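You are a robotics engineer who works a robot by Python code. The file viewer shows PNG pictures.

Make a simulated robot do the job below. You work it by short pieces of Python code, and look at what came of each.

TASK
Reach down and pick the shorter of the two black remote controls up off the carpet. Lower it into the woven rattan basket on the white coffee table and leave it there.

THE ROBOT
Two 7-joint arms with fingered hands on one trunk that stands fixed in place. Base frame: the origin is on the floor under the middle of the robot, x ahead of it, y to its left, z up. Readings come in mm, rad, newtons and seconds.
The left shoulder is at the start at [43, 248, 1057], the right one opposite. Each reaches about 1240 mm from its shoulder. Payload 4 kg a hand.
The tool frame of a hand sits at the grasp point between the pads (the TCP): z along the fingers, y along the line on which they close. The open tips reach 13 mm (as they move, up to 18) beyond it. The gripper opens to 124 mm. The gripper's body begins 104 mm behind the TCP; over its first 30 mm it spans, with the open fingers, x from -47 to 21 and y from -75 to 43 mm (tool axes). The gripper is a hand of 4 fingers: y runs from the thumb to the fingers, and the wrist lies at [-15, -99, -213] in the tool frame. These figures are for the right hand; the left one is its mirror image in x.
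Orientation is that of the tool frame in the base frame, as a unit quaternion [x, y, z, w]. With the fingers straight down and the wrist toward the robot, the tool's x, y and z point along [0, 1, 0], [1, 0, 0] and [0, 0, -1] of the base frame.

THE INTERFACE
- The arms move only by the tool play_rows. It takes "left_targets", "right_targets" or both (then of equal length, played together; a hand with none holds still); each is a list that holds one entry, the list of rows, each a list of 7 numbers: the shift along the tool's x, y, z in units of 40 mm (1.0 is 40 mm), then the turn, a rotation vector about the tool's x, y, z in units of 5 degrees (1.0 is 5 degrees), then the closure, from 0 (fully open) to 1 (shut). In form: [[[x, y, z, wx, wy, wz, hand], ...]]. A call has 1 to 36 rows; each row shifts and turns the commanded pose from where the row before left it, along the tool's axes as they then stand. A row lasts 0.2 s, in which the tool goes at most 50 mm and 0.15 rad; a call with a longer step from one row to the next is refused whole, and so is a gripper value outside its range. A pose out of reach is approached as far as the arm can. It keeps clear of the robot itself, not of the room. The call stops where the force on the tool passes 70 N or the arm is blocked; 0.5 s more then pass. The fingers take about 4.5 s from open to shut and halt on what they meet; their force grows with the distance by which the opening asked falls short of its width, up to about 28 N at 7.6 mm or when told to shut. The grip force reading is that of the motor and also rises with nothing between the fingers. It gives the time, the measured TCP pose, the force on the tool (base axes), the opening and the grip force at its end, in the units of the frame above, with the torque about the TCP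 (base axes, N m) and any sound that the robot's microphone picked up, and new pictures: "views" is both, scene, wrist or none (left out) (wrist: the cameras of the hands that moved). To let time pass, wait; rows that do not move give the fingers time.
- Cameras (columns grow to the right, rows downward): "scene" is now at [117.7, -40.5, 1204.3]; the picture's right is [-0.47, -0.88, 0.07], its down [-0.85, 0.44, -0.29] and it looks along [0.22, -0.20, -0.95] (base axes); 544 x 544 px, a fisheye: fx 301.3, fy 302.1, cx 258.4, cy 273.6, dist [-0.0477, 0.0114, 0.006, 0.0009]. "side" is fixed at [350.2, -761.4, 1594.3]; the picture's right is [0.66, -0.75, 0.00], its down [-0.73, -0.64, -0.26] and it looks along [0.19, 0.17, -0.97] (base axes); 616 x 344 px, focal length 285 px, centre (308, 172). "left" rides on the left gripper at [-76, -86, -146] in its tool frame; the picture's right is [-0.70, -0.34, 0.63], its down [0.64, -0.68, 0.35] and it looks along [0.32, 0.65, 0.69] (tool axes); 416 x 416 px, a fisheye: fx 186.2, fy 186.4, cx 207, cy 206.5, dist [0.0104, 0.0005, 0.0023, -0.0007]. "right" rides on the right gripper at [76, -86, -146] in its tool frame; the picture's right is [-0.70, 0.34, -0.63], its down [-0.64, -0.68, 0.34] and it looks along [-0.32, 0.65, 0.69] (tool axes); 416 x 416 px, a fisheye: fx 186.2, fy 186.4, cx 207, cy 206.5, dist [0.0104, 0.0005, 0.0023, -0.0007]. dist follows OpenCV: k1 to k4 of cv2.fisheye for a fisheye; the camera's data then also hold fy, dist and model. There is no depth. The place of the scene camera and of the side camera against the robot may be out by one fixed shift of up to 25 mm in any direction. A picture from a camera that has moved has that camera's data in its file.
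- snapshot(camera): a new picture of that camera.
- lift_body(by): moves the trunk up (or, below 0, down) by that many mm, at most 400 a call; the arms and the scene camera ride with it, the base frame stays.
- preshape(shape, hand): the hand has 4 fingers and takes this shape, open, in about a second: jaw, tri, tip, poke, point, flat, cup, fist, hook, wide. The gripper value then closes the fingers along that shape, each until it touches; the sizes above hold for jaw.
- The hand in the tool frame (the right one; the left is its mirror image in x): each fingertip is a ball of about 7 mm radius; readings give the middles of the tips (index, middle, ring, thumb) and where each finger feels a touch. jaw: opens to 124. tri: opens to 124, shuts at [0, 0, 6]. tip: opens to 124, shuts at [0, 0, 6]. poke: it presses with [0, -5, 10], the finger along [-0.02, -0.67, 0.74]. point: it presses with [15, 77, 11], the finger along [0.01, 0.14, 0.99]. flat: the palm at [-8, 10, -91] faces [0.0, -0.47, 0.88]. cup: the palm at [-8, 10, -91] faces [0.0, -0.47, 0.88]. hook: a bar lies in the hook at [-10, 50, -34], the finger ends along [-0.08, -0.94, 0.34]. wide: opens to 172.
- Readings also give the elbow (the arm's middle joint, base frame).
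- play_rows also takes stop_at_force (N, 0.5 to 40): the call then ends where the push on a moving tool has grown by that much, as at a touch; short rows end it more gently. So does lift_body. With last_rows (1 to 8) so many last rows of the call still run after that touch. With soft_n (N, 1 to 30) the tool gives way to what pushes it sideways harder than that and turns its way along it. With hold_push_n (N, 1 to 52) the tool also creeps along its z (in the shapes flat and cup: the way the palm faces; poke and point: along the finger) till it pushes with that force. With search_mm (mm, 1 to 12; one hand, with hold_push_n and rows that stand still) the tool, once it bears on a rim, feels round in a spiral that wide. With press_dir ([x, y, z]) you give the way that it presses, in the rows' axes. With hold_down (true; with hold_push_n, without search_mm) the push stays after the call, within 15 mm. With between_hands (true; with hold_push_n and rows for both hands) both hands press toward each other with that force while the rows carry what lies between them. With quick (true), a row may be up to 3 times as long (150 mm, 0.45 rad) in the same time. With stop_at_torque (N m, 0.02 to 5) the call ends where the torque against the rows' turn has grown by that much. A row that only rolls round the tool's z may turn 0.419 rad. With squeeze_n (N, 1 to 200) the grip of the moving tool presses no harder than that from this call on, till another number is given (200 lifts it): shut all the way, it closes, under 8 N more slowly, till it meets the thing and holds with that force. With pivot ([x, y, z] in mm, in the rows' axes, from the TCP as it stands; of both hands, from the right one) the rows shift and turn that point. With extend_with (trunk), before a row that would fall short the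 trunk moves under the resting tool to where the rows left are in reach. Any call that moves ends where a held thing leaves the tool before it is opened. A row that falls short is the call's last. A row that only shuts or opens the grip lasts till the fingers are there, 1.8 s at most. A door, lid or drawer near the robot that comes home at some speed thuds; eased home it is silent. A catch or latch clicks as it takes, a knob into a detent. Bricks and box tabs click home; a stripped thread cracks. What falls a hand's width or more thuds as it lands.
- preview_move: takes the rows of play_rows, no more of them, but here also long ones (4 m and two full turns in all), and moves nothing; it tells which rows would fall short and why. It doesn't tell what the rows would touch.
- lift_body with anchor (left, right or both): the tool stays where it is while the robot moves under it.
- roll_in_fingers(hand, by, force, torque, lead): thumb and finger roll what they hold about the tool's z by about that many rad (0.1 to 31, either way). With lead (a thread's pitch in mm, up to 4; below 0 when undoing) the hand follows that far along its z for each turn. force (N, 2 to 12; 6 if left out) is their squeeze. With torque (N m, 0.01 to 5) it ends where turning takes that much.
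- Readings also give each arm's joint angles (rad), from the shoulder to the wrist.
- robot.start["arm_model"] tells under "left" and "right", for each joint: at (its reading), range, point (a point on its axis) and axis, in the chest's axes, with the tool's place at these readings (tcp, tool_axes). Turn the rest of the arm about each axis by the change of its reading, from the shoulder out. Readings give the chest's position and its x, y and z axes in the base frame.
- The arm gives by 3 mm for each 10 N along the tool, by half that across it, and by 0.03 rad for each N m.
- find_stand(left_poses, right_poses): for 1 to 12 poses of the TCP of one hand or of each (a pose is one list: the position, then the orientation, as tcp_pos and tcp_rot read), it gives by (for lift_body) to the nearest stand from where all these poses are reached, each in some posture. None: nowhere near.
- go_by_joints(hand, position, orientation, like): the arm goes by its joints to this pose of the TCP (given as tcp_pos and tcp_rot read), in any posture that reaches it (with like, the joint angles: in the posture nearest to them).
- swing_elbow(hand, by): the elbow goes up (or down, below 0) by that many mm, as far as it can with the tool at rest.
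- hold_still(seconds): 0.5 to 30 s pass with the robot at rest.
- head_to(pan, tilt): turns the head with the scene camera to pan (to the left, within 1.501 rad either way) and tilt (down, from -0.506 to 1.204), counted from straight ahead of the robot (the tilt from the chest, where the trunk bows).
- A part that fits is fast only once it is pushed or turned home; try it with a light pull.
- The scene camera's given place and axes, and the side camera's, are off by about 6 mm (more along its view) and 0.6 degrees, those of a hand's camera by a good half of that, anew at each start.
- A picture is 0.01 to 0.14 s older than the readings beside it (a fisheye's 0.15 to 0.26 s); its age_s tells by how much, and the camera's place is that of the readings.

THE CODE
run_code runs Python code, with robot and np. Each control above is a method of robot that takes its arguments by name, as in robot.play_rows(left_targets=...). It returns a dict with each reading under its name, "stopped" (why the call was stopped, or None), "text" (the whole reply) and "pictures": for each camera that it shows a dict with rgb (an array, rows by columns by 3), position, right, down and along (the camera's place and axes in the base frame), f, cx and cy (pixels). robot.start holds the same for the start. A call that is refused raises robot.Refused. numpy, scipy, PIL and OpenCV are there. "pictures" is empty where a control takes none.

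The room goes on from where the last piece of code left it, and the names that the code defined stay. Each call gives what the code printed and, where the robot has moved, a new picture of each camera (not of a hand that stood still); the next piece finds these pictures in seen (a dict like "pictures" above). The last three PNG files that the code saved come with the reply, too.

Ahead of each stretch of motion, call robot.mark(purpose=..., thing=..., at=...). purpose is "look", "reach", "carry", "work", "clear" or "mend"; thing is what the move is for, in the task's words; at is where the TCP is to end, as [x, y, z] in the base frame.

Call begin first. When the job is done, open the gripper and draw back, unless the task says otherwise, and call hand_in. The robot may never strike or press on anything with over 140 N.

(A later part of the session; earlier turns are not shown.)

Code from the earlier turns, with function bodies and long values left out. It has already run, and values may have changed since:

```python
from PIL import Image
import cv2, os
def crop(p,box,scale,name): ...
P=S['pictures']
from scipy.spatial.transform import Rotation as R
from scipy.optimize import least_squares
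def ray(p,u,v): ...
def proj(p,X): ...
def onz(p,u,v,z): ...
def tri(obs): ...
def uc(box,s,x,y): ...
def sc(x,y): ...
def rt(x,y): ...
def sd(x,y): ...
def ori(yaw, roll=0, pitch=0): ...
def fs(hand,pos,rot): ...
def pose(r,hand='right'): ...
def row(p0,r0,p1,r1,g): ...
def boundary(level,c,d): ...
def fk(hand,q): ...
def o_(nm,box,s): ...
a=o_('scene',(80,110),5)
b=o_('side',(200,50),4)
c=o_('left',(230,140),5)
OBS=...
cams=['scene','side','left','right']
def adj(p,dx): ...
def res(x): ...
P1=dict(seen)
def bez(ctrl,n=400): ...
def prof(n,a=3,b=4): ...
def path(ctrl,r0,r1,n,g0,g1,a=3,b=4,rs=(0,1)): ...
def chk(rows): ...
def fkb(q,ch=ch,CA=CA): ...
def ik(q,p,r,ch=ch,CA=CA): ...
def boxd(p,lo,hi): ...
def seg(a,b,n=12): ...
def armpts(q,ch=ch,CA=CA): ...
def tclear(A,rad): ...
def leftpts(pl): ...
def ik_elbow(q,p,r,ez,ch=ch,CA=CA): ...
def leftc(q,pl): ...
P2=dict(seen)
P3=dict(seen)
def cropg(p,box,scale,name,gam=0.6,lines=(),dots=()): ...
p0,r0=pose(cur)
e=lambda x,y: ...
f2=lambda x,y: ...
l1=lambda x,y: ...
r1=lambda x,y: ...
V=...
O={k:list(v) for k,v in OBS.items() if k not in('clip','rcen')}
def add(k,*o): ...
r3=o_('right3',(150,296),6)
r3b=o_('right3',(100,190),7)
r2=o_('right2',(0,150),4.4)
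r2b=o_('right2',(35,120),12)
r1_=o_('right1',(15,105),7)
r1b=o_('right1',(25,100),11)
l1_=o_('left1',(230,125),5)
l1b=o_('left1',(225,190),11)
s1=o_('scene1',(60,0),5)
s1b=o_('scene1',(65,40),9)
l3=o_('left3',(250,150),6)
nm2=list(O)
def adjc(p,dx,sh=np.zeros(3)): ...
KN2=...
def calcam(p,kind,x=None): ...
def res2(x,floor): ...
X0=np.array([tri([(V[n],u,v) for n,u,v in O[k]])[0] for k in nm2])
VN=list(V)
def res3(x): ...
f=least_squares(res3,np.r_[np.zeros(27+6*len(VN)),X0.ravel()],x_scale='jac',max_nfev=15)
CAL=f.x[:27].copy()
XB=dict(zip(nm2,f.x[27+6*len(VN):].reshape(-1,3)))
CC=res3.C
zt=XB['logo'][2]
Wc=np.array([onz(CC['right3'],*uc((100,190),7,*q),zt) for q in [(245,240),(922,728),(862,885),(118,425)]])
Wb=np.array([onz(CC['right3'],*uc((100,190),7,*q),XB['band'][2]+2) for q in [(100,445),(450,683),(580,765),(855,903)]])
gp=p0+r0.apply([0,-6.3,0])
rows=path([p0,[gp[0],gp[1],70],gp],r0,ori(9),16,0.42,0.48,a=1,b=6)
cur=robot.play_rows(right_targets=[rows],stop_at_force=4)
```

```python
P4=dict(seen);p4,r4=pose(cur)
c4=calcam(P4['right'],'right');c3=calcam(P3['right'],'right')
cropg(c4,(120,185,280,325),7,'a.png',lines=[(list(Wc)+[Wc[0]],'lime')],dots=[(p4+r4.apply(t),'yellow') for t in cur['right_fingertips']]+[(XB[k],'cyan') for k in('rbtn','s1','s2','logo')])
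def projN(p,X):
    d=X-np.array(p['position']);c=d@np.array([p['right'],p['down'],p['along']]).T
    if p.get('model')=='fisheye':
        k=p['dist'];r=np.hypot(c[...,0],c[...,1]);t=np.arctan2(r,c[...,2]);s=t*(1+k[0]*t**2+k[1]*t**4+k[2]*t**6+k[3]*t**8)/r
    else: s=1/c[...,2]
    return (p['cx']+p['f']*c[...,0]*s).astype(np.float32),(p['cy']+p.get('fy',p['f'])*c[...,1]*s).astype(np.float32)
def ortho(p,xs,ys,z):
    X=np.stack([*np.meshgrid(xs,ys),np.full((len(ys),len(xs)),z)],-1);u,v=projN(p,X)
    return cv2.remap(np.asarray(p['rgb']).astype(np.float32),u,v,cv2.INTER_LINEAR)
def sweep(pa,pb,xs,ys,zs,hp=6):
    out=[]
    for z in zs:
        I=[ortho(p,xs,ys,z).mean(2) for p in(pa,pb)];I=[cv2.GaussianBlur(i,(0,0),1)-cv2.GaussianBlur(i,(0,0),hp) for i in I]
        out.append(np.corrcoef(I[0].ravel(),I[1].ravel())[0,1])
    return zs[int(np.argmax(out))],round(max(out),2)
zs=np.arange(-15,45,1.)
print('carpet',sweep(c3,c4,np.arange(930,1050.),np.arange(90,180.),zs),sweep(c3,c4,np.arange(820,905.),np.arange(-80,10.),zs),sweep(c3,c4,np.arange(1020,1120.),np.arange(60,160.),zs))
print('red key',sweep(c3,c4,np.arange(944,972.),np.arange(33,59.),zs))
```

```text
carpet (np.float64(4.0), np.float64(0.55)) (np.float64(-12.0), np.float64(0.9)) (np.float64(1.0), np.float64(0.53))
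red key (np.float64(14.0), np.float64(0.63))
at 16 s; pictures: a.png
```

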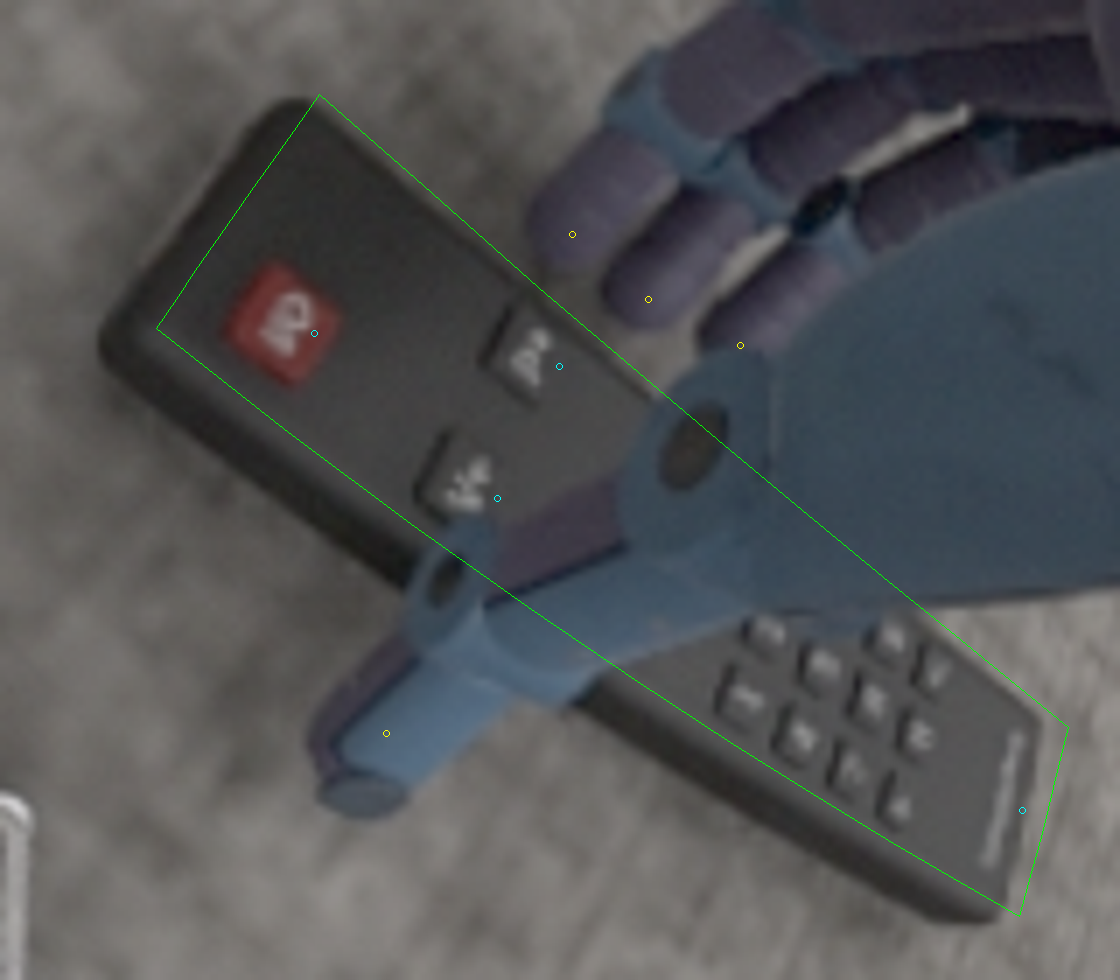

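```python
s4=robot.snapshot(camera='right')['pictures']['right']
g=lambda p:cv2.cvtColor(np.asarray(p['rgb']).astype(np.uint8),cv2.COLOR_RGB2GRAY)
print('fresh vs last',cv2.phaseCorrelate(g(s4)[190:350,40:190].astype(np.float32),g(P4['right'])[190:350,40:190].astype(np.float32)))
c4=calcam(s4,'right')
k4=lambda x,y:uc((120,185),7,x,y);k3=lambda x,y:uc((100,190),7,x,y)
M=[(k3(234,426),k4(286,322)),(k3(432,443),k4(531,357)),(k3(375,545),k4(469,483)),(k3(868,796),k4(1004,800)),(k3(664,736),k4(799,742)),(k3(735,711),k4(875,702)),(k3(781,740),k4(921,738))]
# carpet matches through the top view
cm=[]
for cx,cy in [(900,130),(960,120),(1030,110),(1080,160),(1000,200),(900,210),(1120,90),(860,-30),(880,-90),(820,-10),(1200,250),(800,130),(1100,300)]:
    xs=np.arange(cx-32,cx+32.);ys=np.arange(cy-32,cy+32.)
    xs2=np.arange(cx-44,cx+44.);ys2=np.arange(cy-44,cy+44.)
    hp=lambda i:cv2.GaussianBlur(i,(0,0),1.2)-cv2.GaussianBlur(i,(0,0),6)
    A_=hp(ortho(c3,xs2,ys2,5).mean(2))[12:-12,12:-12];B_=hp(ortho(c4,xs2,ys2,5).mean(2))
    m=cv2.resize(cv2.matchTemplate(B_,A_,cv2.TM_CCOEFF_NORMED),None,fx=5,fy=5,interpolation=cv2.INTER_CUBIC);j,i=np.unravel_index(m.argmax(),m.shape)
    dx,dy=(i+.5)/5-.5-12,(j+.5)/5-.5-12
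    print((cx,cy),round(float(m.max()),2),round(dx,1),round(dy,1))
    if m.max()>0.6: cm.append((proj(c3,[cx,cy,5]),proj(c4,[cx+dx,cy+dy,5])))
def rs(x,show=False):
    a_=adjc(c3,np.r_[0,0,0,x[8:11]]);b_=adjc(c4,x[:6]);out=list(x[:3]/1.2)+list(x[3:6]/0.6)+list(x[8:11]/0.4)
    for (u,v),z in [(m,x[6]-(2 if i==3 else 0)) for i,m in enumerate(M)]+[(m,x[7]) for m in cm]:
        out+=list((proj(b_,onz(a_,*u,z))-v)/0.3)
    return np.array(out)
f=least_squares(rs,np.r_[np.zeros(6),25,5,0,0,0]);print(np.round(f.x,2).tolist(),f.cost,np.sqrt(np.diag(np.linalg.inv(f.jac.T@f.jac))))
```

```text
fresh vs last ((0.007495615123715993, 0.024064075646435867), 0.996768321129183)
(900, 130) 0.89 -0.8 2.6
(960, 120) 1.0 -1.4 2.6
(1030, 110) 0.99 -1.8 2.6
(1080, 160) 1.0 -2.4 2.4
(1000, 200) 1.0 -1.6 2.4
(900, 210) 0.41 12.4 -12.4
(1120, 90) 0.99 -2.6 2.8
(860, -30) 1.0 -0.6 3.4
(880, -90) 0.98 -1.0 3.6
(820, -10) 0.17 0.4 3.0
(1200, 250) 0.97 -3.2 2.0
(800, 130) 0.73 12.4 -12.4
(1100, 300) 0.99 -2.4 1.6
[5.58, -0.15, 4.72, -2.06, -3.33, 0.4, -6.44, -24.86, -0.55, -0.9, -0.25] 1167.2642568513072 [0.9 0.8 1.  0.3 0.3 0.3 4.2 4.4 0.3 0.3 0.3]
at 16 s; pictures: none, as the robot has not moved
```

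```python
cm=[m for m in cm if np.linalg.norm(onz(c3,*m[0],5)-onz(c4,*m[1],5))<8]
f=least_squares(rs,np.r_[np.zeros(6),25,5,0,0,0]);print(np.round(f.x,2).tolist(),f.cost,np.sqrt(np.diag(np.linalg.inv(f.jac.T@f.jac))))
for z in (18,22,26,30): print(z,np.linalg.norm(onz(c3,*M[0][0],z)-onz(c3,*M[3][0],z-2)))
for n in ('right2','left1','right1','scene1'):
    a_=[o for o in O['rbtn'] if o[0]==n][0];b_=[o for o in O['logo'] if o[0]==n][0]
    print(n,[round(np.linalg.norm(onz(CC[n],*a_[1:],z)-onz(CC[n],*b_[1:],z-2)),1) for z in (18,22,26,30)])
for zk in (22,26,29):
    Wt=np.array([onz(c4,*k4(*q),zk-3) for q in [(300,85),(1047,715),(1003,900),(115,335)]]);print(zk,r4.inv().apply(Wt-p4).tolist())
```

```text
[1.57, 1.32, 0.76, 0.13, -0.06, 0.18, 23.23, 2.93, 0.12, -0.23, 0.25] 15.699576578068918 [0.9 0.8 0.9 0.3 0.3 0.3 3.7 4.  0.3 0.3 0.3]
18 165.29417629644618
22 162.327939319235
26 159.36171137438825
30 156.39549297583474
right2 [np.float64(161.4), np.float64(160.3), np.float64(159.3), np.float64(158.3)]
left1 [np.float64(160.7), np.float64(159.8), np.float64(158.8), np.float64(157.9)]
right1 [np.float64(160.5), np.float64(159.6), np.float64(158.7), np.float64(157.9)]
scene1 [np.float64(160.3), np.float64(159.6), np.float64(158.9), np.float64(158.2)]
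22 [[55.69088436875665, 26.283615856437386, 3.9489558033343144], [-132.68380250857132, 24.645917022687662, 4.234446982064137], [-131.23308652682024, -15.512400951262414, 4.180320713499062], [56.54747840452953, -19.807518159581097, 3.888067477310801]]
26 [[56.251495128644244, 23.36906077112451, -0.0556756837028089], [-126.97030426316617, 21.77616030155721, 0.22200603853108553], [-125.55927183100091, -17.283648644679584, 0.16936036471337348], [57.08465749872853, -21.461275249146716, -0.11489844256131894]]
29 [[56.67195319855993, 21.18314445713994, -3.0591492989806515], [-122.68518057911236, 19.623842760709497, -2.787324669118703], [-121.30391080913643, -18.612084414742405, -2.8388598968758925], [57.48754181937777, -22.70159306632085, -3.117122882465409]]
at 16 s; pictures: none, as the robot has not moved
```

```python
robot.mark(purpose="reach",thing="the shorter black remote control",at=[970,10,17])
rows=[[0,0.15/40,1.0/40,0,0,0,0.48+0.017*(i+1)] for i in range(6)]
cur=robot.play_rows(right_targets=[rows],stop_at_force=3)
def brief(r): print('\n'.join(l for l in r['text'].split('\n') if not l.startswith(('left','chest a','head'))),'\nstopped:',r['stopped'])
brief(cur)
if cur['stopped'] is None and np.linalg.norm(cur['right_contact_force'])<3:
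    cur=robot.play_rows(right_targets=[[[0,0,0,0,0,0,1.0]]*2],squeeze_n=18);brief(cur)
```

```text
t: 17.9
right_tcp_pos: [969.0, 12.2, 17.0]
right_tcp_rot: [0.646, 0.763, 0.0, 0.001]
right_contact_force: [0.7, 0.2, 0.3]
right_ft_torque: [0.0, 0.01, 0.0]
right_grip_width: 52.1
right_finger_force: 0.1
right_shape: jaw
right_fingertips: [[7.6, 33.1, 5.1], [-8.9, 33.6, 5.0], [-25.9, 32.8, -0.4], [0.1, -33.7, 7.1]]
right_joint angles: [1.466, 0.079, -1.538, 0.66, 0.555, -0.559, 0.949]
right_elbow: [525.8, -250.9, 484.6]
right joints allow a turn about the tool's z of: [0.698, -0.175]
trunk travel left (down, up): [0.0, 477.0]
chest position: [82.8, 1.5, 813.5] 
stopped: None
t: 19.1
right_tcp_pos: [968.8, 12.0, 17.4]
right_tcp_rot: [0.646, 0.763, 0.0, 0.001]
right_contact_force: [-1.0, -0.4, 2.1]
right_mean force: [-0.06, -0.08, 0.59]
right_ft_torque: [0.01, 0.05, -0.02]
right_grip_width: 47.0
right_finger_force: 17.7
right_shape: jaw
right_fingertips: [[8.2, 29.8, 5.1], [-9.0, 31.0, 4.9], [-26.1, 30.2, 1.0], [-0.2, -28.3, 7.9]]
right_touch: [[7.9, 25.9, 5.6], [-9.3, 26.0, 4.8], [-25.0, 25.9, 1.0], [1.1, -19.9, 0.0]]
right_joint angles: [1.466, 0.079, -1.538, 0.661, 0.559, -0.56, 0.948]
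right_elbow: [529.9, -251.9, 483.4]
right joints allow a turn about the tool's z of: [0.698, -0.175]
trunk travel left (down, up): [0.0, 477.0]
chest position: [82.7, 1.5, 813.6] 
stopped: None
at 19 s; pictures: scene, right, side
```

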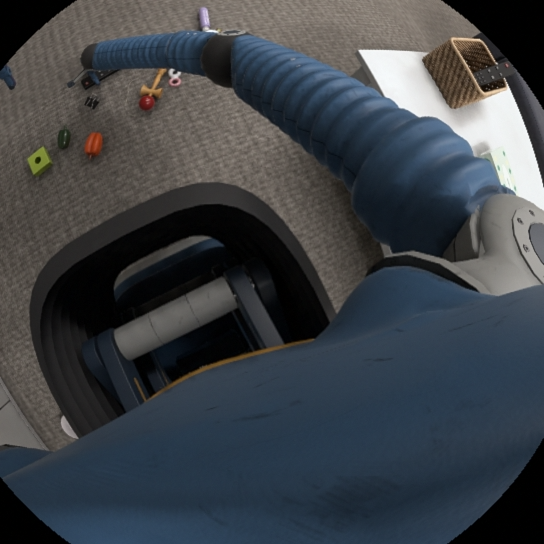

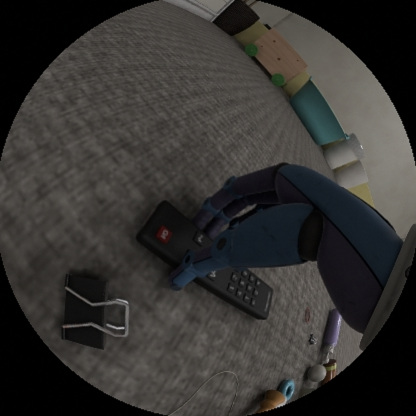

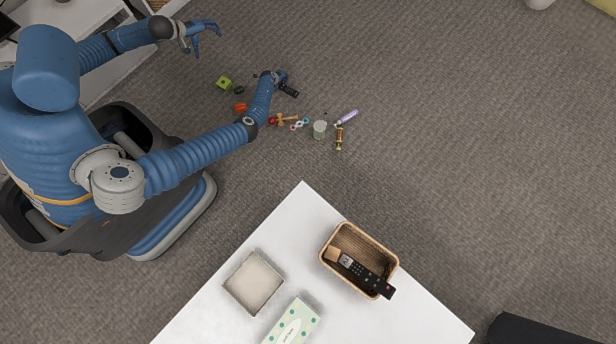

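```python
P5=dict(seen);t5=np.array(cur['right_touch'],float)
p0,r0=pose(cur)
robot.mark(purpose="carry",thing="the shorter black remote control",at=[445,-885,510])
rows=path([p0,p0+[0,0,30],p0+[-12,-4,65]],r0,r0,7,1,1,a=4,b=1)
cur=robot.play_rows(right_targets=[rows]);brief(cur)
try:
    ok=np.abs(np.array(cur['right_touch'],float)-t5).max()<2.5 and cur['stopped'] is None
except Exception as ex: ok=False
if ok:
    cur=robot.lift_body(by=220);brief(cur)
```

```text
t: 20.8
right_tcp_pos: [955.9, 6.9, 81.5]
right_tcp_rot: [0.648, 0.761, 0.0, -0.002]
right_contact_force: [0.2, 0.0, -0.7]
right_ft_torque: [0.03, 0.0, -0.01]
right_grip_width: 47.9
right_finger_force: 17.9
right_shape: jaw
right_fingertips: [[8.2, 29.8, 5.1], [-8.9, 29.8, 4.7], [-25.1, 30.3, 0.3], [0.7, -30.4, 8.0]]
right_touch: [[8.3, 26.6, 5.0], [-9.1, 24.8, 5.0], [-24.5, 24.8, 0.4], [2.0, -20.9, -0.3]]
right_joint angles: [1.506, 0.211, -1.527, 0.951, 0.525, -0.721, 1.021]
right_elbow: [536.0, -322.2, 502.2]
right joints allow a turn about the tool's z of: [1.396, -0.524]
trunk travel left (down, up): [0.0, 477.0]
chest position: [83.0, 1.2, 813.4] 
stopped: None
t: 22.1
right_tcp_pos: [961.2, 7.4, 129.2]
right_tcp_rot: [0.648, 0.761, -0.002, 0.002]
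right_contact_force: [-0.9, -0.1, -1.4]
right_ft_torque: [-0.03, -0.15, 0.0]
right_grip_width: 7.9
right_finger_force: 18.0
right_shape: jaw
right_fingertips: [[7.7, 10.0, 3.0], [-9.3, 9.8, 1.9], [-24.8, 24.4, -1.1], [-0.1, 1.5, 7.4]]
right_joint angles: [1.461, 0.194, -1.548, 0.913, 0.553, -0.705, 1.011]
right_elbow: [532.1, -310.3, 555.7]
right hand out of reach, approached as far as the arm can: row 1
trunk travel left (down, up): [-38.0, 439.0]
chest position: [73.3, 1.6, 852.9]
heard: click, click
stopped: the held thing left the tool; the commanded pose is now the measured one 
stopped: the held thing left the tool; the commanded pose is now the measured one
at 22 s; pictures: scene, right, left, side
```

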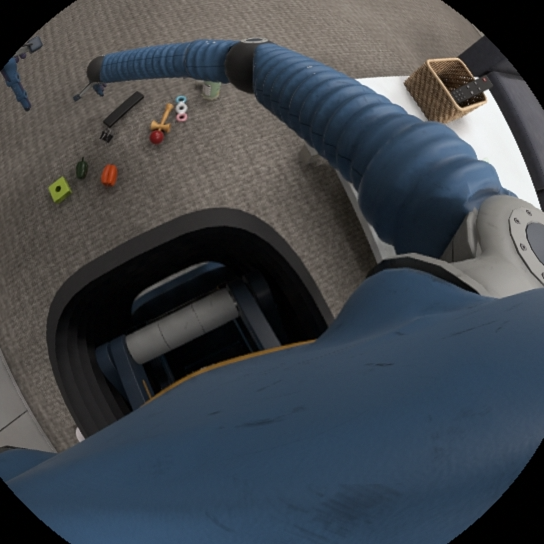

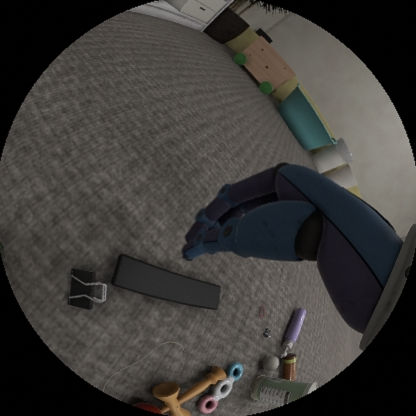

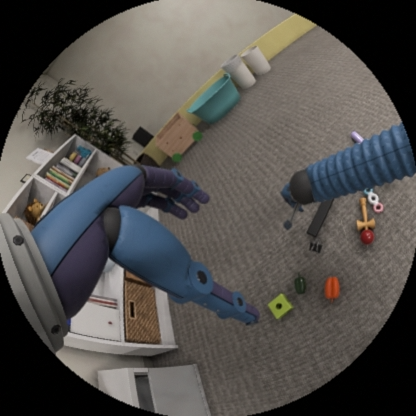

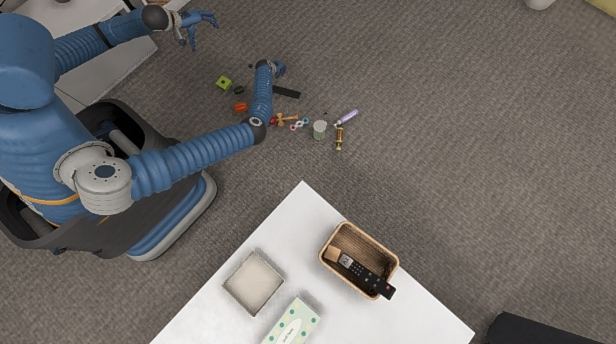

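```python
P6=dict(seen);p6,r6=pose(cur)
P6['right']=robot.snapshot(camera='right')['pictures']['right']
c5=calcam(P5['right'],'right');c6=calcam(P6['right'],'right')
p5=np.array([968.8,12.0,17.4]);r5=R.from_quat([0.646,0.763,0.0,0.001])
T5=lambda t:p5+r5.apply(t)
grid=[([T5([0,y,-100]),T5([0,y,20])],'lime') for y in(-60,-40,-20)]+[([T5([0,-60,z]),T5([0,-20,z])],'lime') for z in(-100,-80,-60,-40,-20,0,20)]
cropg(c5,(125,170,305,330),6,'a.png',lines=grid,dots=[(T5(t),'red') for t in t5])
cropg(c6,(55,225,235,330),6.5,'b.png')
cropg(P6['scene'],(85,75,175,155),11,'c.png')
```

```text
at 22 s; pictures: a.png, b.png, c.png
```

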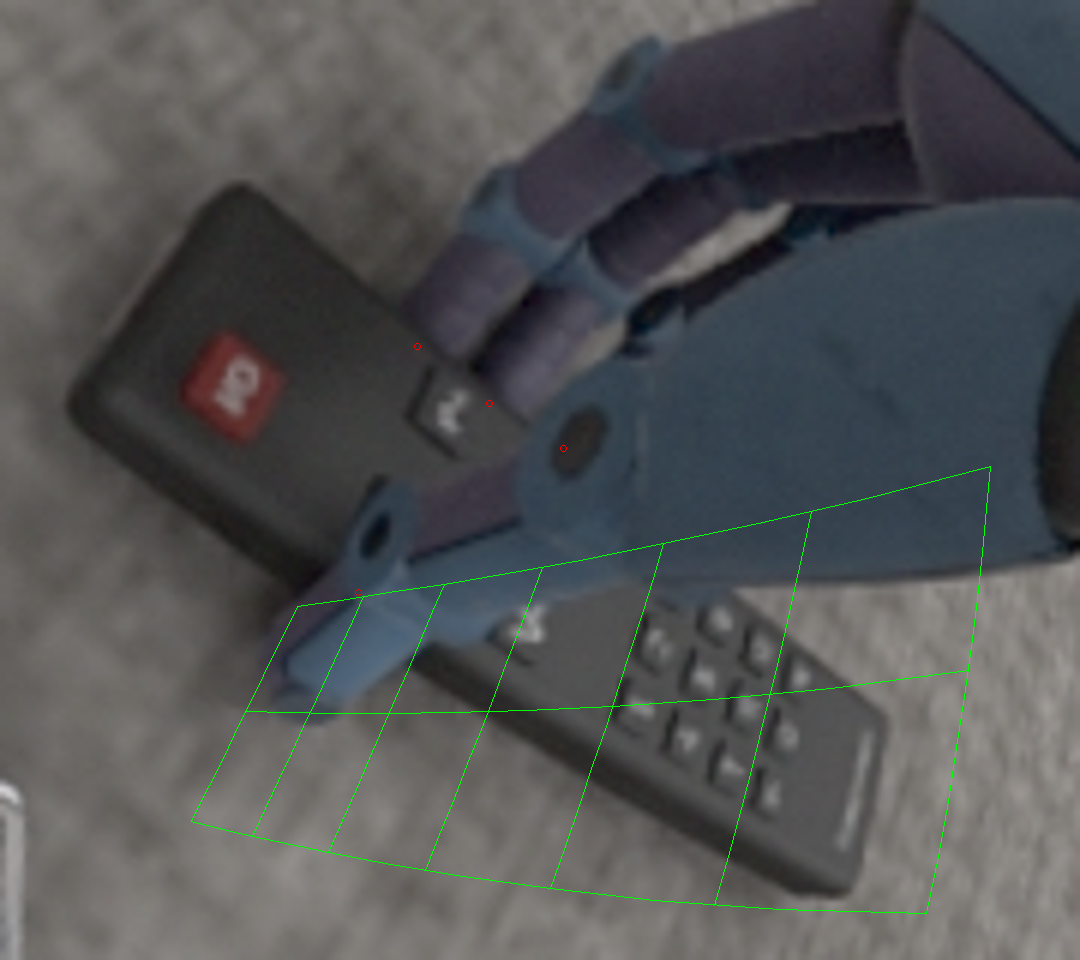

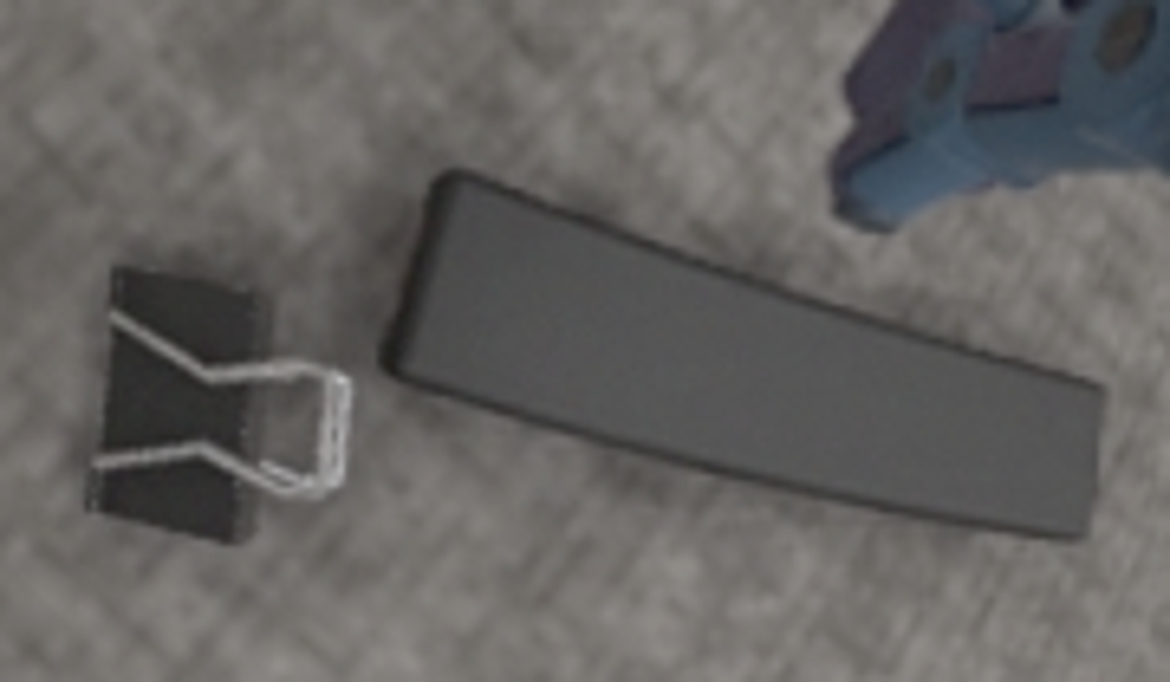

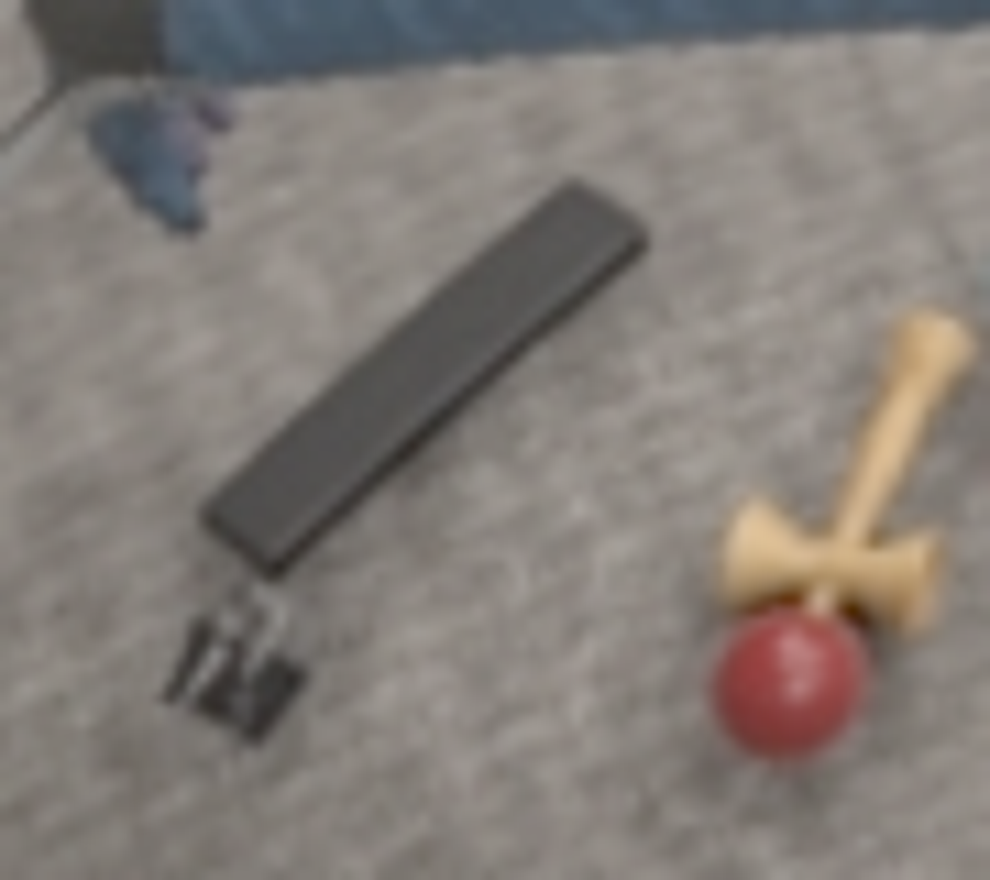

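```python
cs6=calcam(P6['scene'],'scene')
for z in (19,22,25):
    W6=np.array([onz(c6,*uc((55,225),6.5,*q),z) for q in [(445,163),(1107,385),(1087,537),(393,370)]])
    Ws=np.array([onz(cs6,*uc((85,75),11,*q),z) for q in [(198,515),(572,176),(650,230),(275,565)]])
    d_=(W6[0]+W6[3]-W6[1]-W6[2])/2
    print(z,W6.mean(0),Ws.mean(0),np.linalg.norm(d_),np.linalg.norm((Ws[0]+Ws[3]-Ws[1]-Ws[2])/2),np.degrees(np.arctan2(-d_[0],d_[1])),np.linalg.norm(W6[0]-W6[3]),np.linalg.norm(W6[1]-W6[2]))
print('clip before/after',onz(c3,64.5,323,5),onz(c6,*uc((55,225),6.5,85,510),5))
W6=np.array([onz(c6,*uc((55,225),6.5,*q),22) for q in [(445,163),(1107,385),(1087,537),(393,370)]])
d_=(W6[0]+W6[3]-W6[1]-W6[2])/2;yaw6=np.degrees(np.arctan2(-d_[0],d_[1]));ax6=d_/np.linalg.norm(d_)
g6=W6.mean(0)+ax6*6;g6[2]=15
print(g6,robot.preview_move(right_targets=[[row(p6,r6,g6,ori(yaw6,2),0.45)]])['text'])
# thumb shape in the tool frame
def onx(c,p,r,uv,x):
    o,d=ray(c,*uv);o=r.inv().apply(o-p);d=r.inv().apply(d);return o+d*(x-o[0])/d[0]
print('free 65',[onx(c4,p4,r4,uc((120,185),7,*q),x).round().tolist() for q,x in [((692,447),11),((445,580),9),((360,790),0)]])
print('held 47',[onx(c5,p5,r5,uc((125,170),6,*q),x).round().tolist() for q,x in [((580,441),11),((375,537),9),((305,703),0),((490,192),17),((620,72),19)]])
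cropg(c6,(170,140,416,300),4.5,'a.png')
cropg(c5,(160,140,416,310),4.5,'b.png')
```

```text
19 [987.  -61.1  19. ] [888.  -46.1  19. ] 210.57251092500178 170.43468630023136 24.949797269539644 48.93773197277482 48.86855730339016
22 [985.7 -59.7  22. ] [885.9 -46.1  22. ] 208.25436998282248 169.8970396460998 24.949797269539655 48.398988527084015 48.33057538460804
25 [984.5 -58.3  25. ] [883.8 -46.1  25. ] 205.93622904064327 169.35939299196812 24.949797269539673 47.860245081393316 47.79259346582583
clip before/after [837.9  48.4   5. ] [849.9  51.5   5. ]
[983.2 -54.3  15. ] right hand would fall short: row 1 (row 1: the arm is stretched; short by 22.0 mm and 0.052 rad; no clear posture reaches the last pose from here; with extend_with the robot looks for a place from which the rows are in reach)
right fingertips at the last pose, as now bent (base frame): [[994.0, -43.0, 25.0], [1002.0, -59.0, 25.0], [1021.0, -67.0, 28.0], [991.0, -54.0, 22.0]]
free 65 [[11.0, -15.0, -49.0], [9.0, -25.0, -8.0], [0.0, -49.0, 7.0]]
held 47 [[11.0, -12.0, -54.0], [9.0, -17.0, -13.0], [0.0, -38.0, 3.0], [17.0, 47.0, -13.0], [19.0, 57.0, -42.0]]
at 22 s; pictures: scene, right, left, side, a.png, b.png
```

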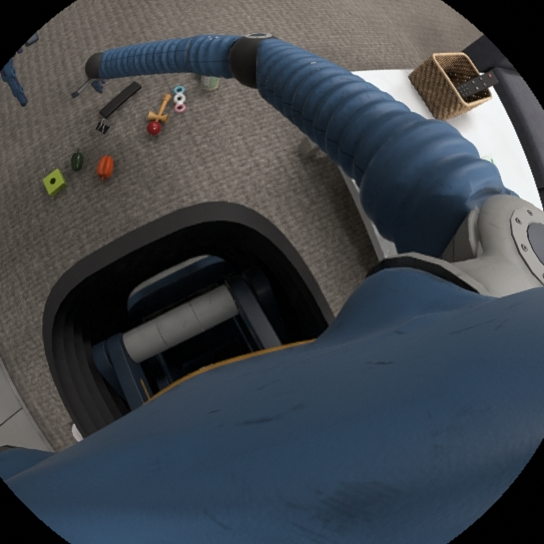

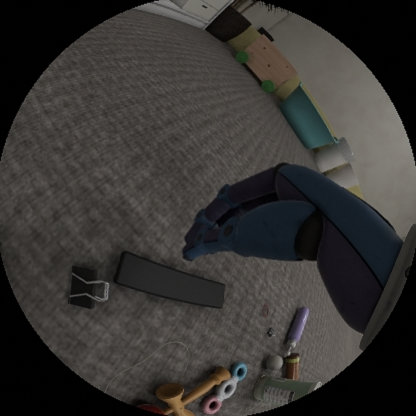

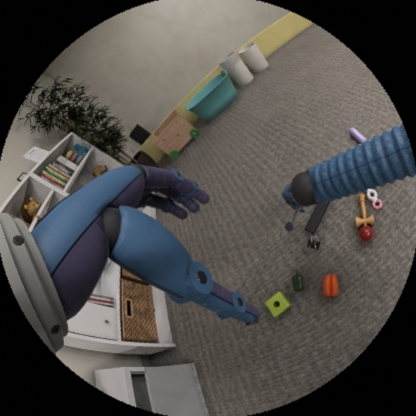

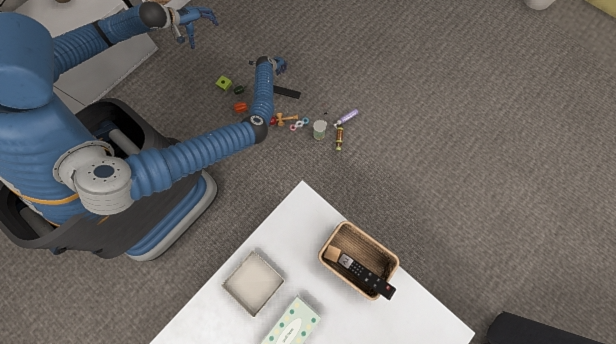

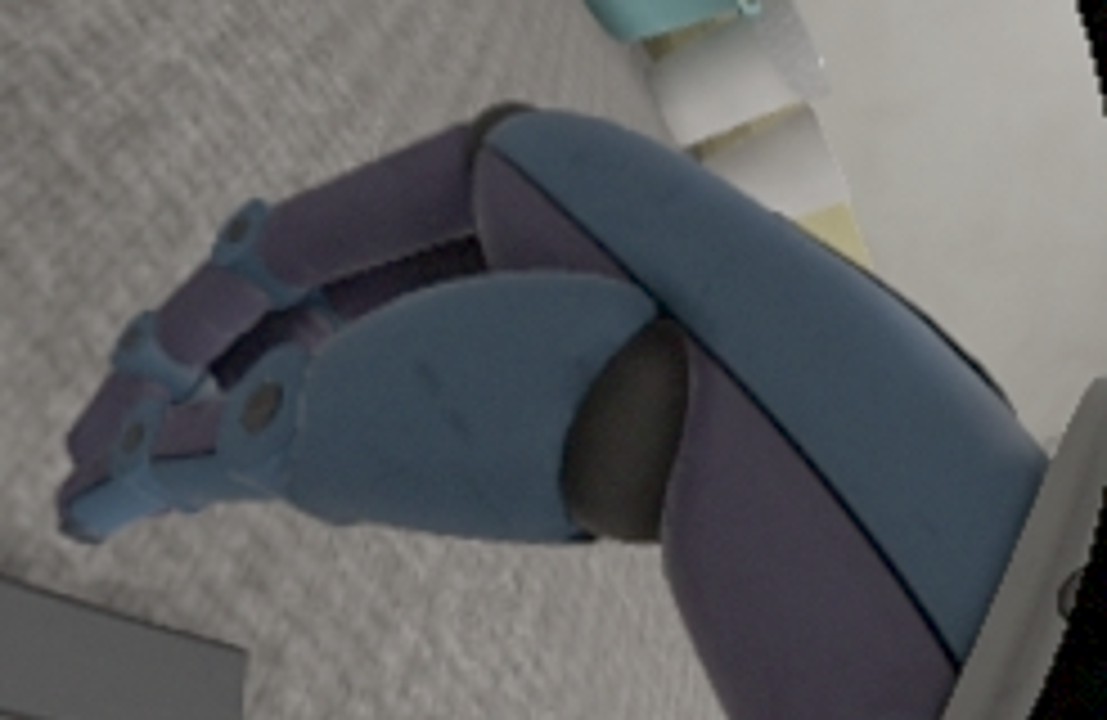

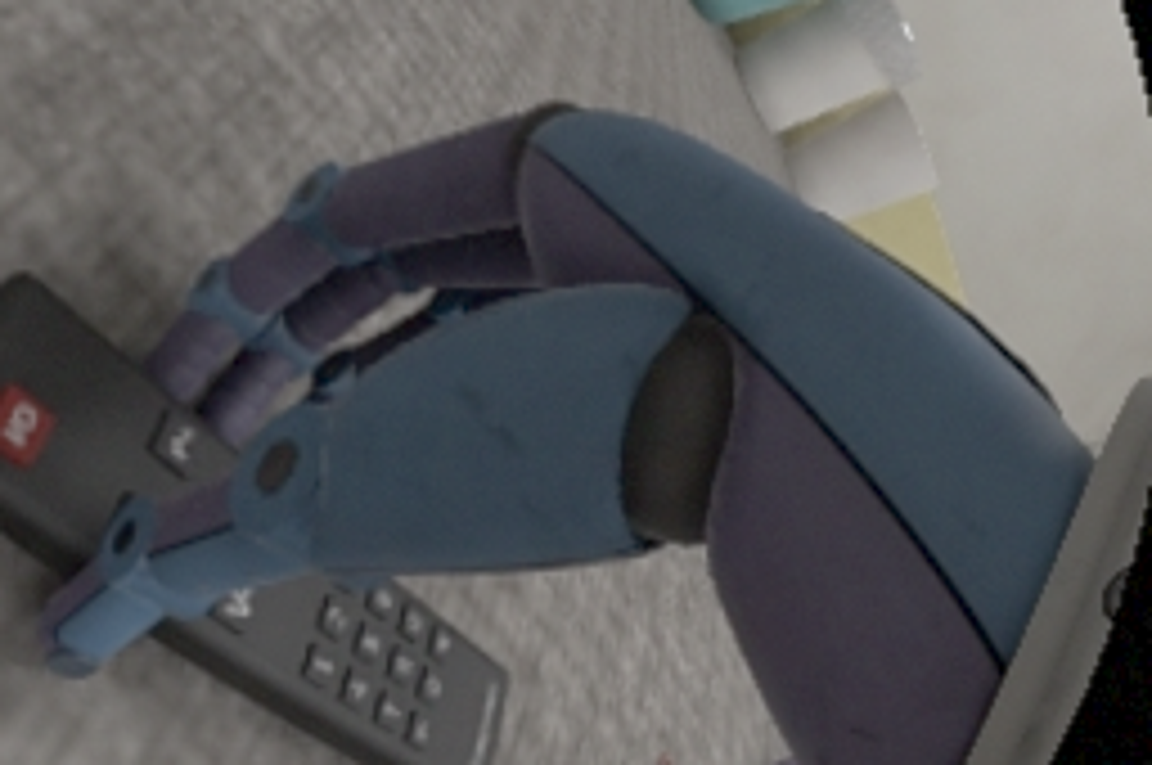

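```python
P7={k:robot.snapshot(camera=k)['pictures'][k] for k in('right','left','scene')}
print(P7['right']['position'],seen['right']['position'],P6['right']['position'])
Mc=lambda p:np.array([p['right'],p['down'],p['along']]).T
RC=r5.inv()*R.from_matrix(Mc(P5['right']));TC=r5.inv().apply(P5['right']['position']-p5)
r7=R.from_matrix(Mc(P7['right']))*RC.inv();p7=P7['right']['position']-r7.apply(TC)
print(p7,r7.as_quat().round(3).tolist())
c7=calcam(P7['right'],'right')
cropg(c7,(55,225,235,330),6.5,'a.png')
cropg(P7['scene'],(85,65,175,145),11,'b.png')
cropg(P7['left'],(280,185,360,265),11,'c.png')
```

```text
[871.8  68.3 295. ] [871.8  68.3 295. ] [871.8  68.3 295. ]
[968.8   7.7 150.9] [0.647, 0.763, 0.007, 0.008]
at 22 s; pictures: a.png, b.png, c.png
```

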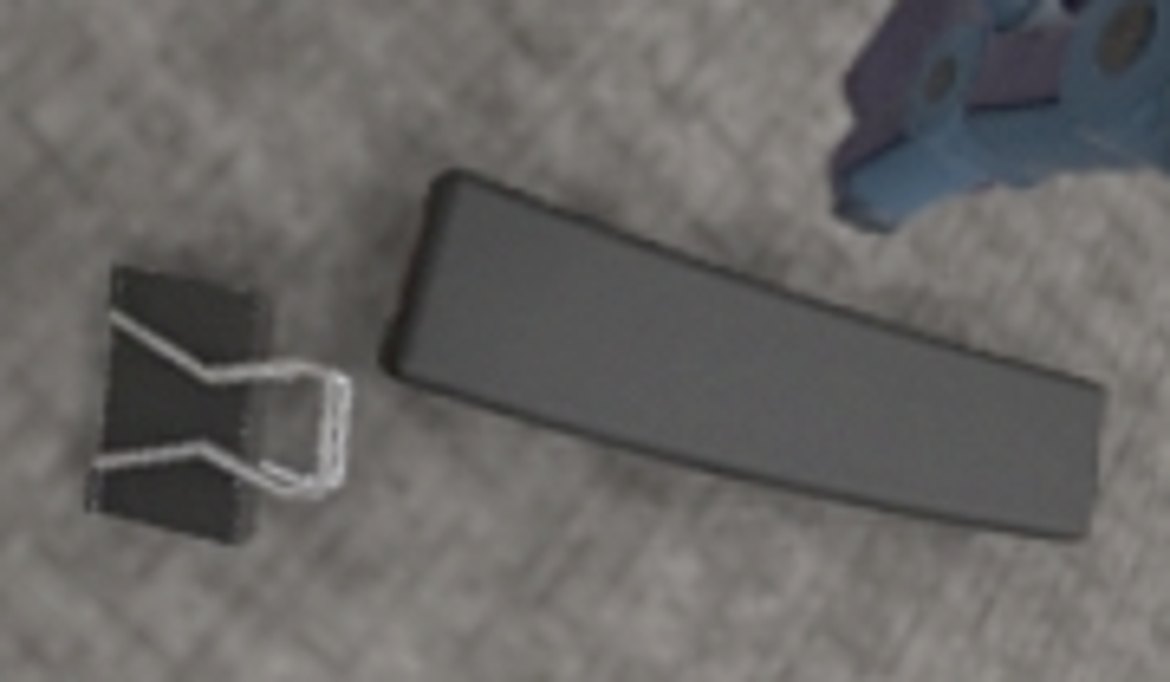

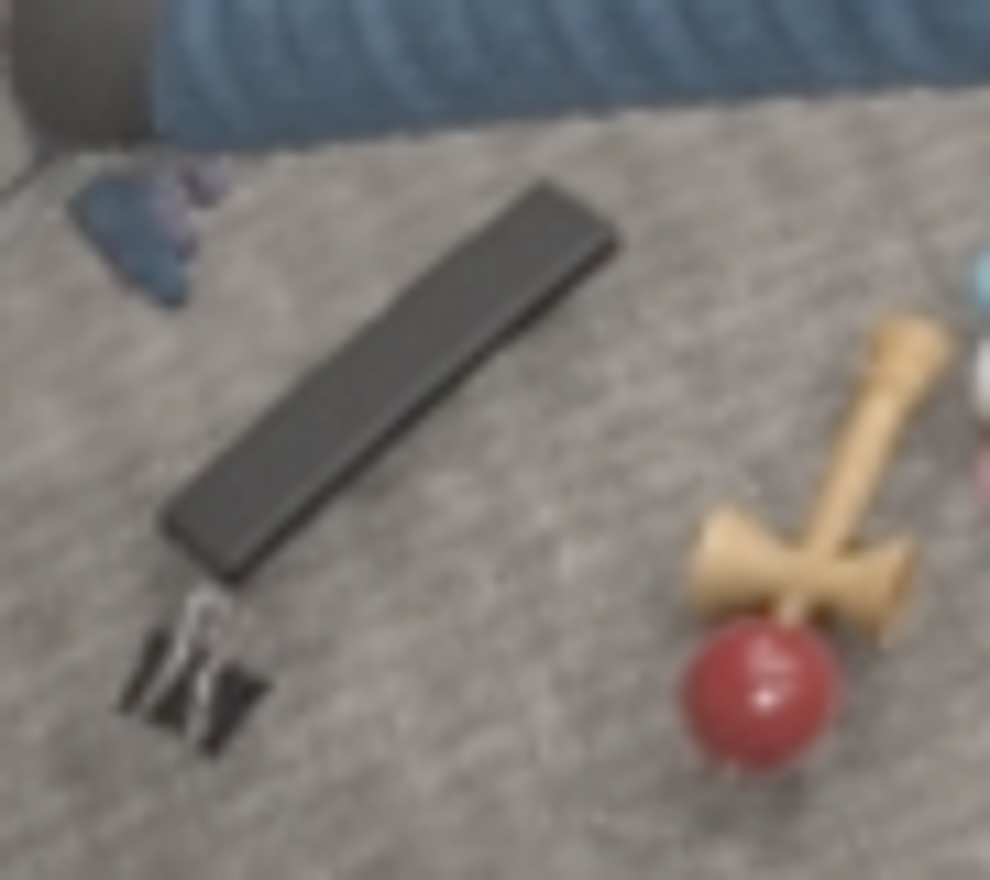

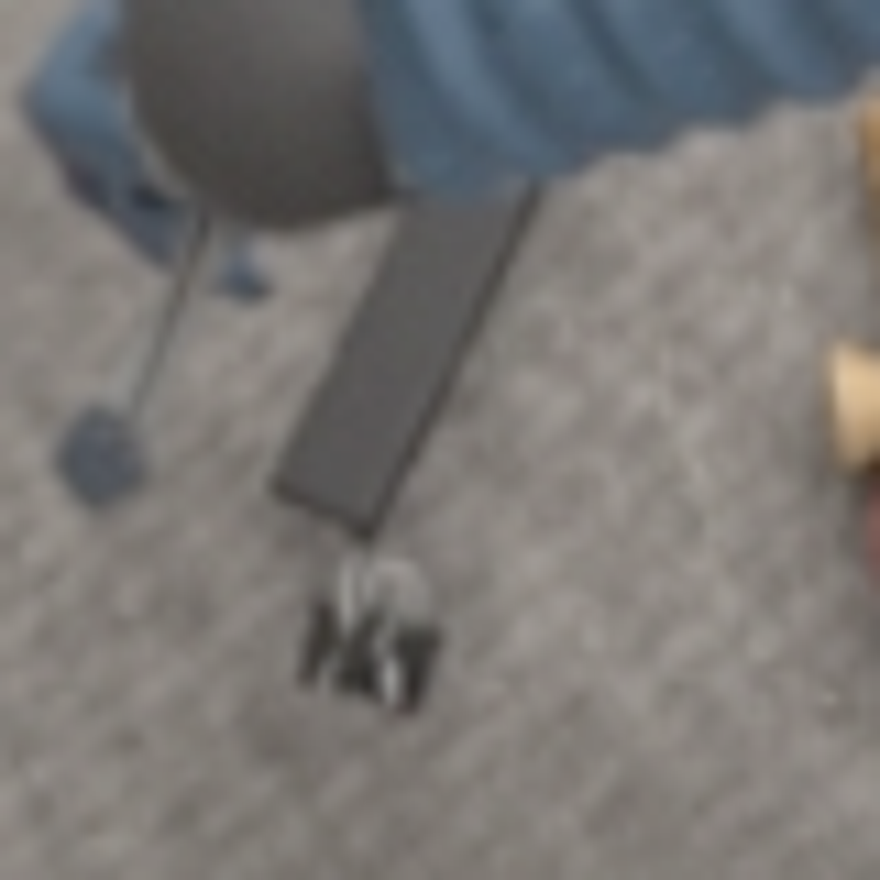

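```python
robot.mark(purpose="mend",thing="the shorter black remote control",at=[965,-40,16])
cur=robot.hold_still(seconds=0.5);brief(cur)
```

```text
t: 22.8
right_tcp_pos: [966.0, 6.4, 144.5]
right_tcp_rot: [0.648, 0.762, 0.003, 0.005]
right_contact_force: [-0.4, -0.7, -0.2]
right_mean force: [0.19, -0.44, 0.03]
right_ft_torque: [-0.01, -0.03, 0.0]
right_grip_width: 0.0
right_finger_force: 3.4
right_shape: jaw
right_fingertips: [[7.3, 8.2, 6.0], [-8.5, 5.5, 5.9], [-24.7, 18.0, 0.3], [-0.8, -4.0, 5.8]]
right_joint angles: [1.457, 0.192, -1.546, 0.904, 0.557, -0.7, 1.005]
right_elbow: [534.7, -309.6, 567.2]
trunk travel left (down, up): [-38.0, 439.0]
chest position: [69.4, 0.2, 858.2] 
stopped: None
at 23 s; pictures: scene, right, left, side
```

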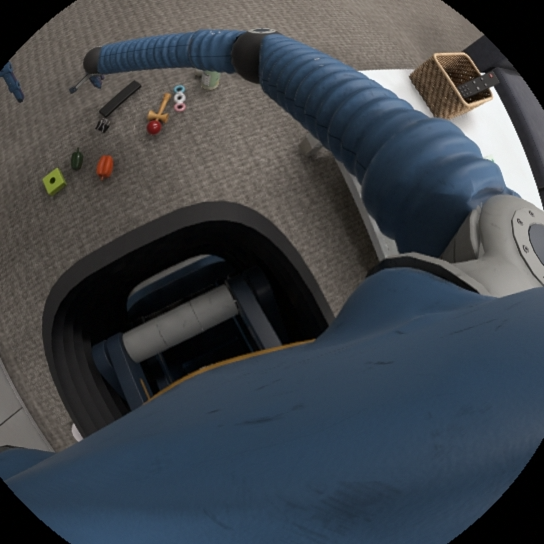

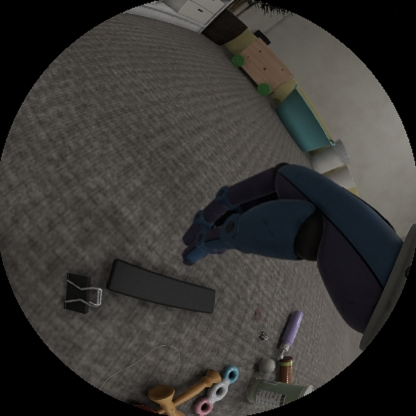

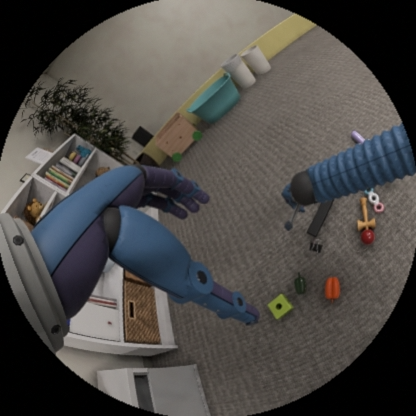

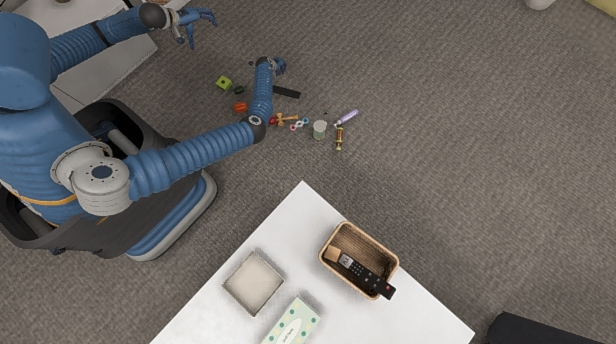

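```python
P8=dict(seen)
def fitrect(c,z,name=None):
    xs=np.arange(860,1080,.5);ys=np.arange(-180,100,.5)
    I=ortho(c,xs,ys,z);G=cv2.GaussianBlur(I.mean(2),(0,0),1.5)
    dark=np.median(G[260:300,190:230]);th=(dark*0.55+0.45*np.median(G))
    m=cv2.morphologyEx((G<th).astype(np.uint8),cv2.MORPH_OPEN,cv2.getStructuringElement(cv2.MORPH_ELLIPSE,(41,41)))
    n,lab=cv2.connectedComponents(m);yy,xx=np.nonzero(lab==lab[280,210]);Q=np.c_[xs[xx],ys[yy]]
    mu=Q.mean(0);w,v=np.linalg.eigh(np.cov(Q.T));d=v[:,1]*np.sign(v[1,1])
    if name: Image.fromarray(np.hstack([np.clip(I*2,0,255),np.repeat((lab==lab[280,210])[...,None]*255,3,2)]).astype(np.uint8)).save(name)
    return mu,np.degrees(np.arctan2(-d[0],d[1])),np.sqrt(12*w)
sd8=dict(CC['side']);sd8['rgb']=P8['side']['rgb']
print(fitrect(sd8,14,'a.png'));print(fitrect(calcam(P8['right'],'right'),20,'b.png'));print(fitrect(calcam(P8['scene'],'scene'),14,'c.png'))
```

```text
(array([959.4, -48.3]), np.float64(24.095349414893768), array([ 49.9, 175.6]))
(array([948.3, -33.2]), np.float64(28.63393262071505), array([ 55.2, 226.9]))
(array([955. , -44.2]), np.float64(25.76058846354659), array([ 56.4, 193.9]))
at 23 s; pictures: a.png, b.png, c.png
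```

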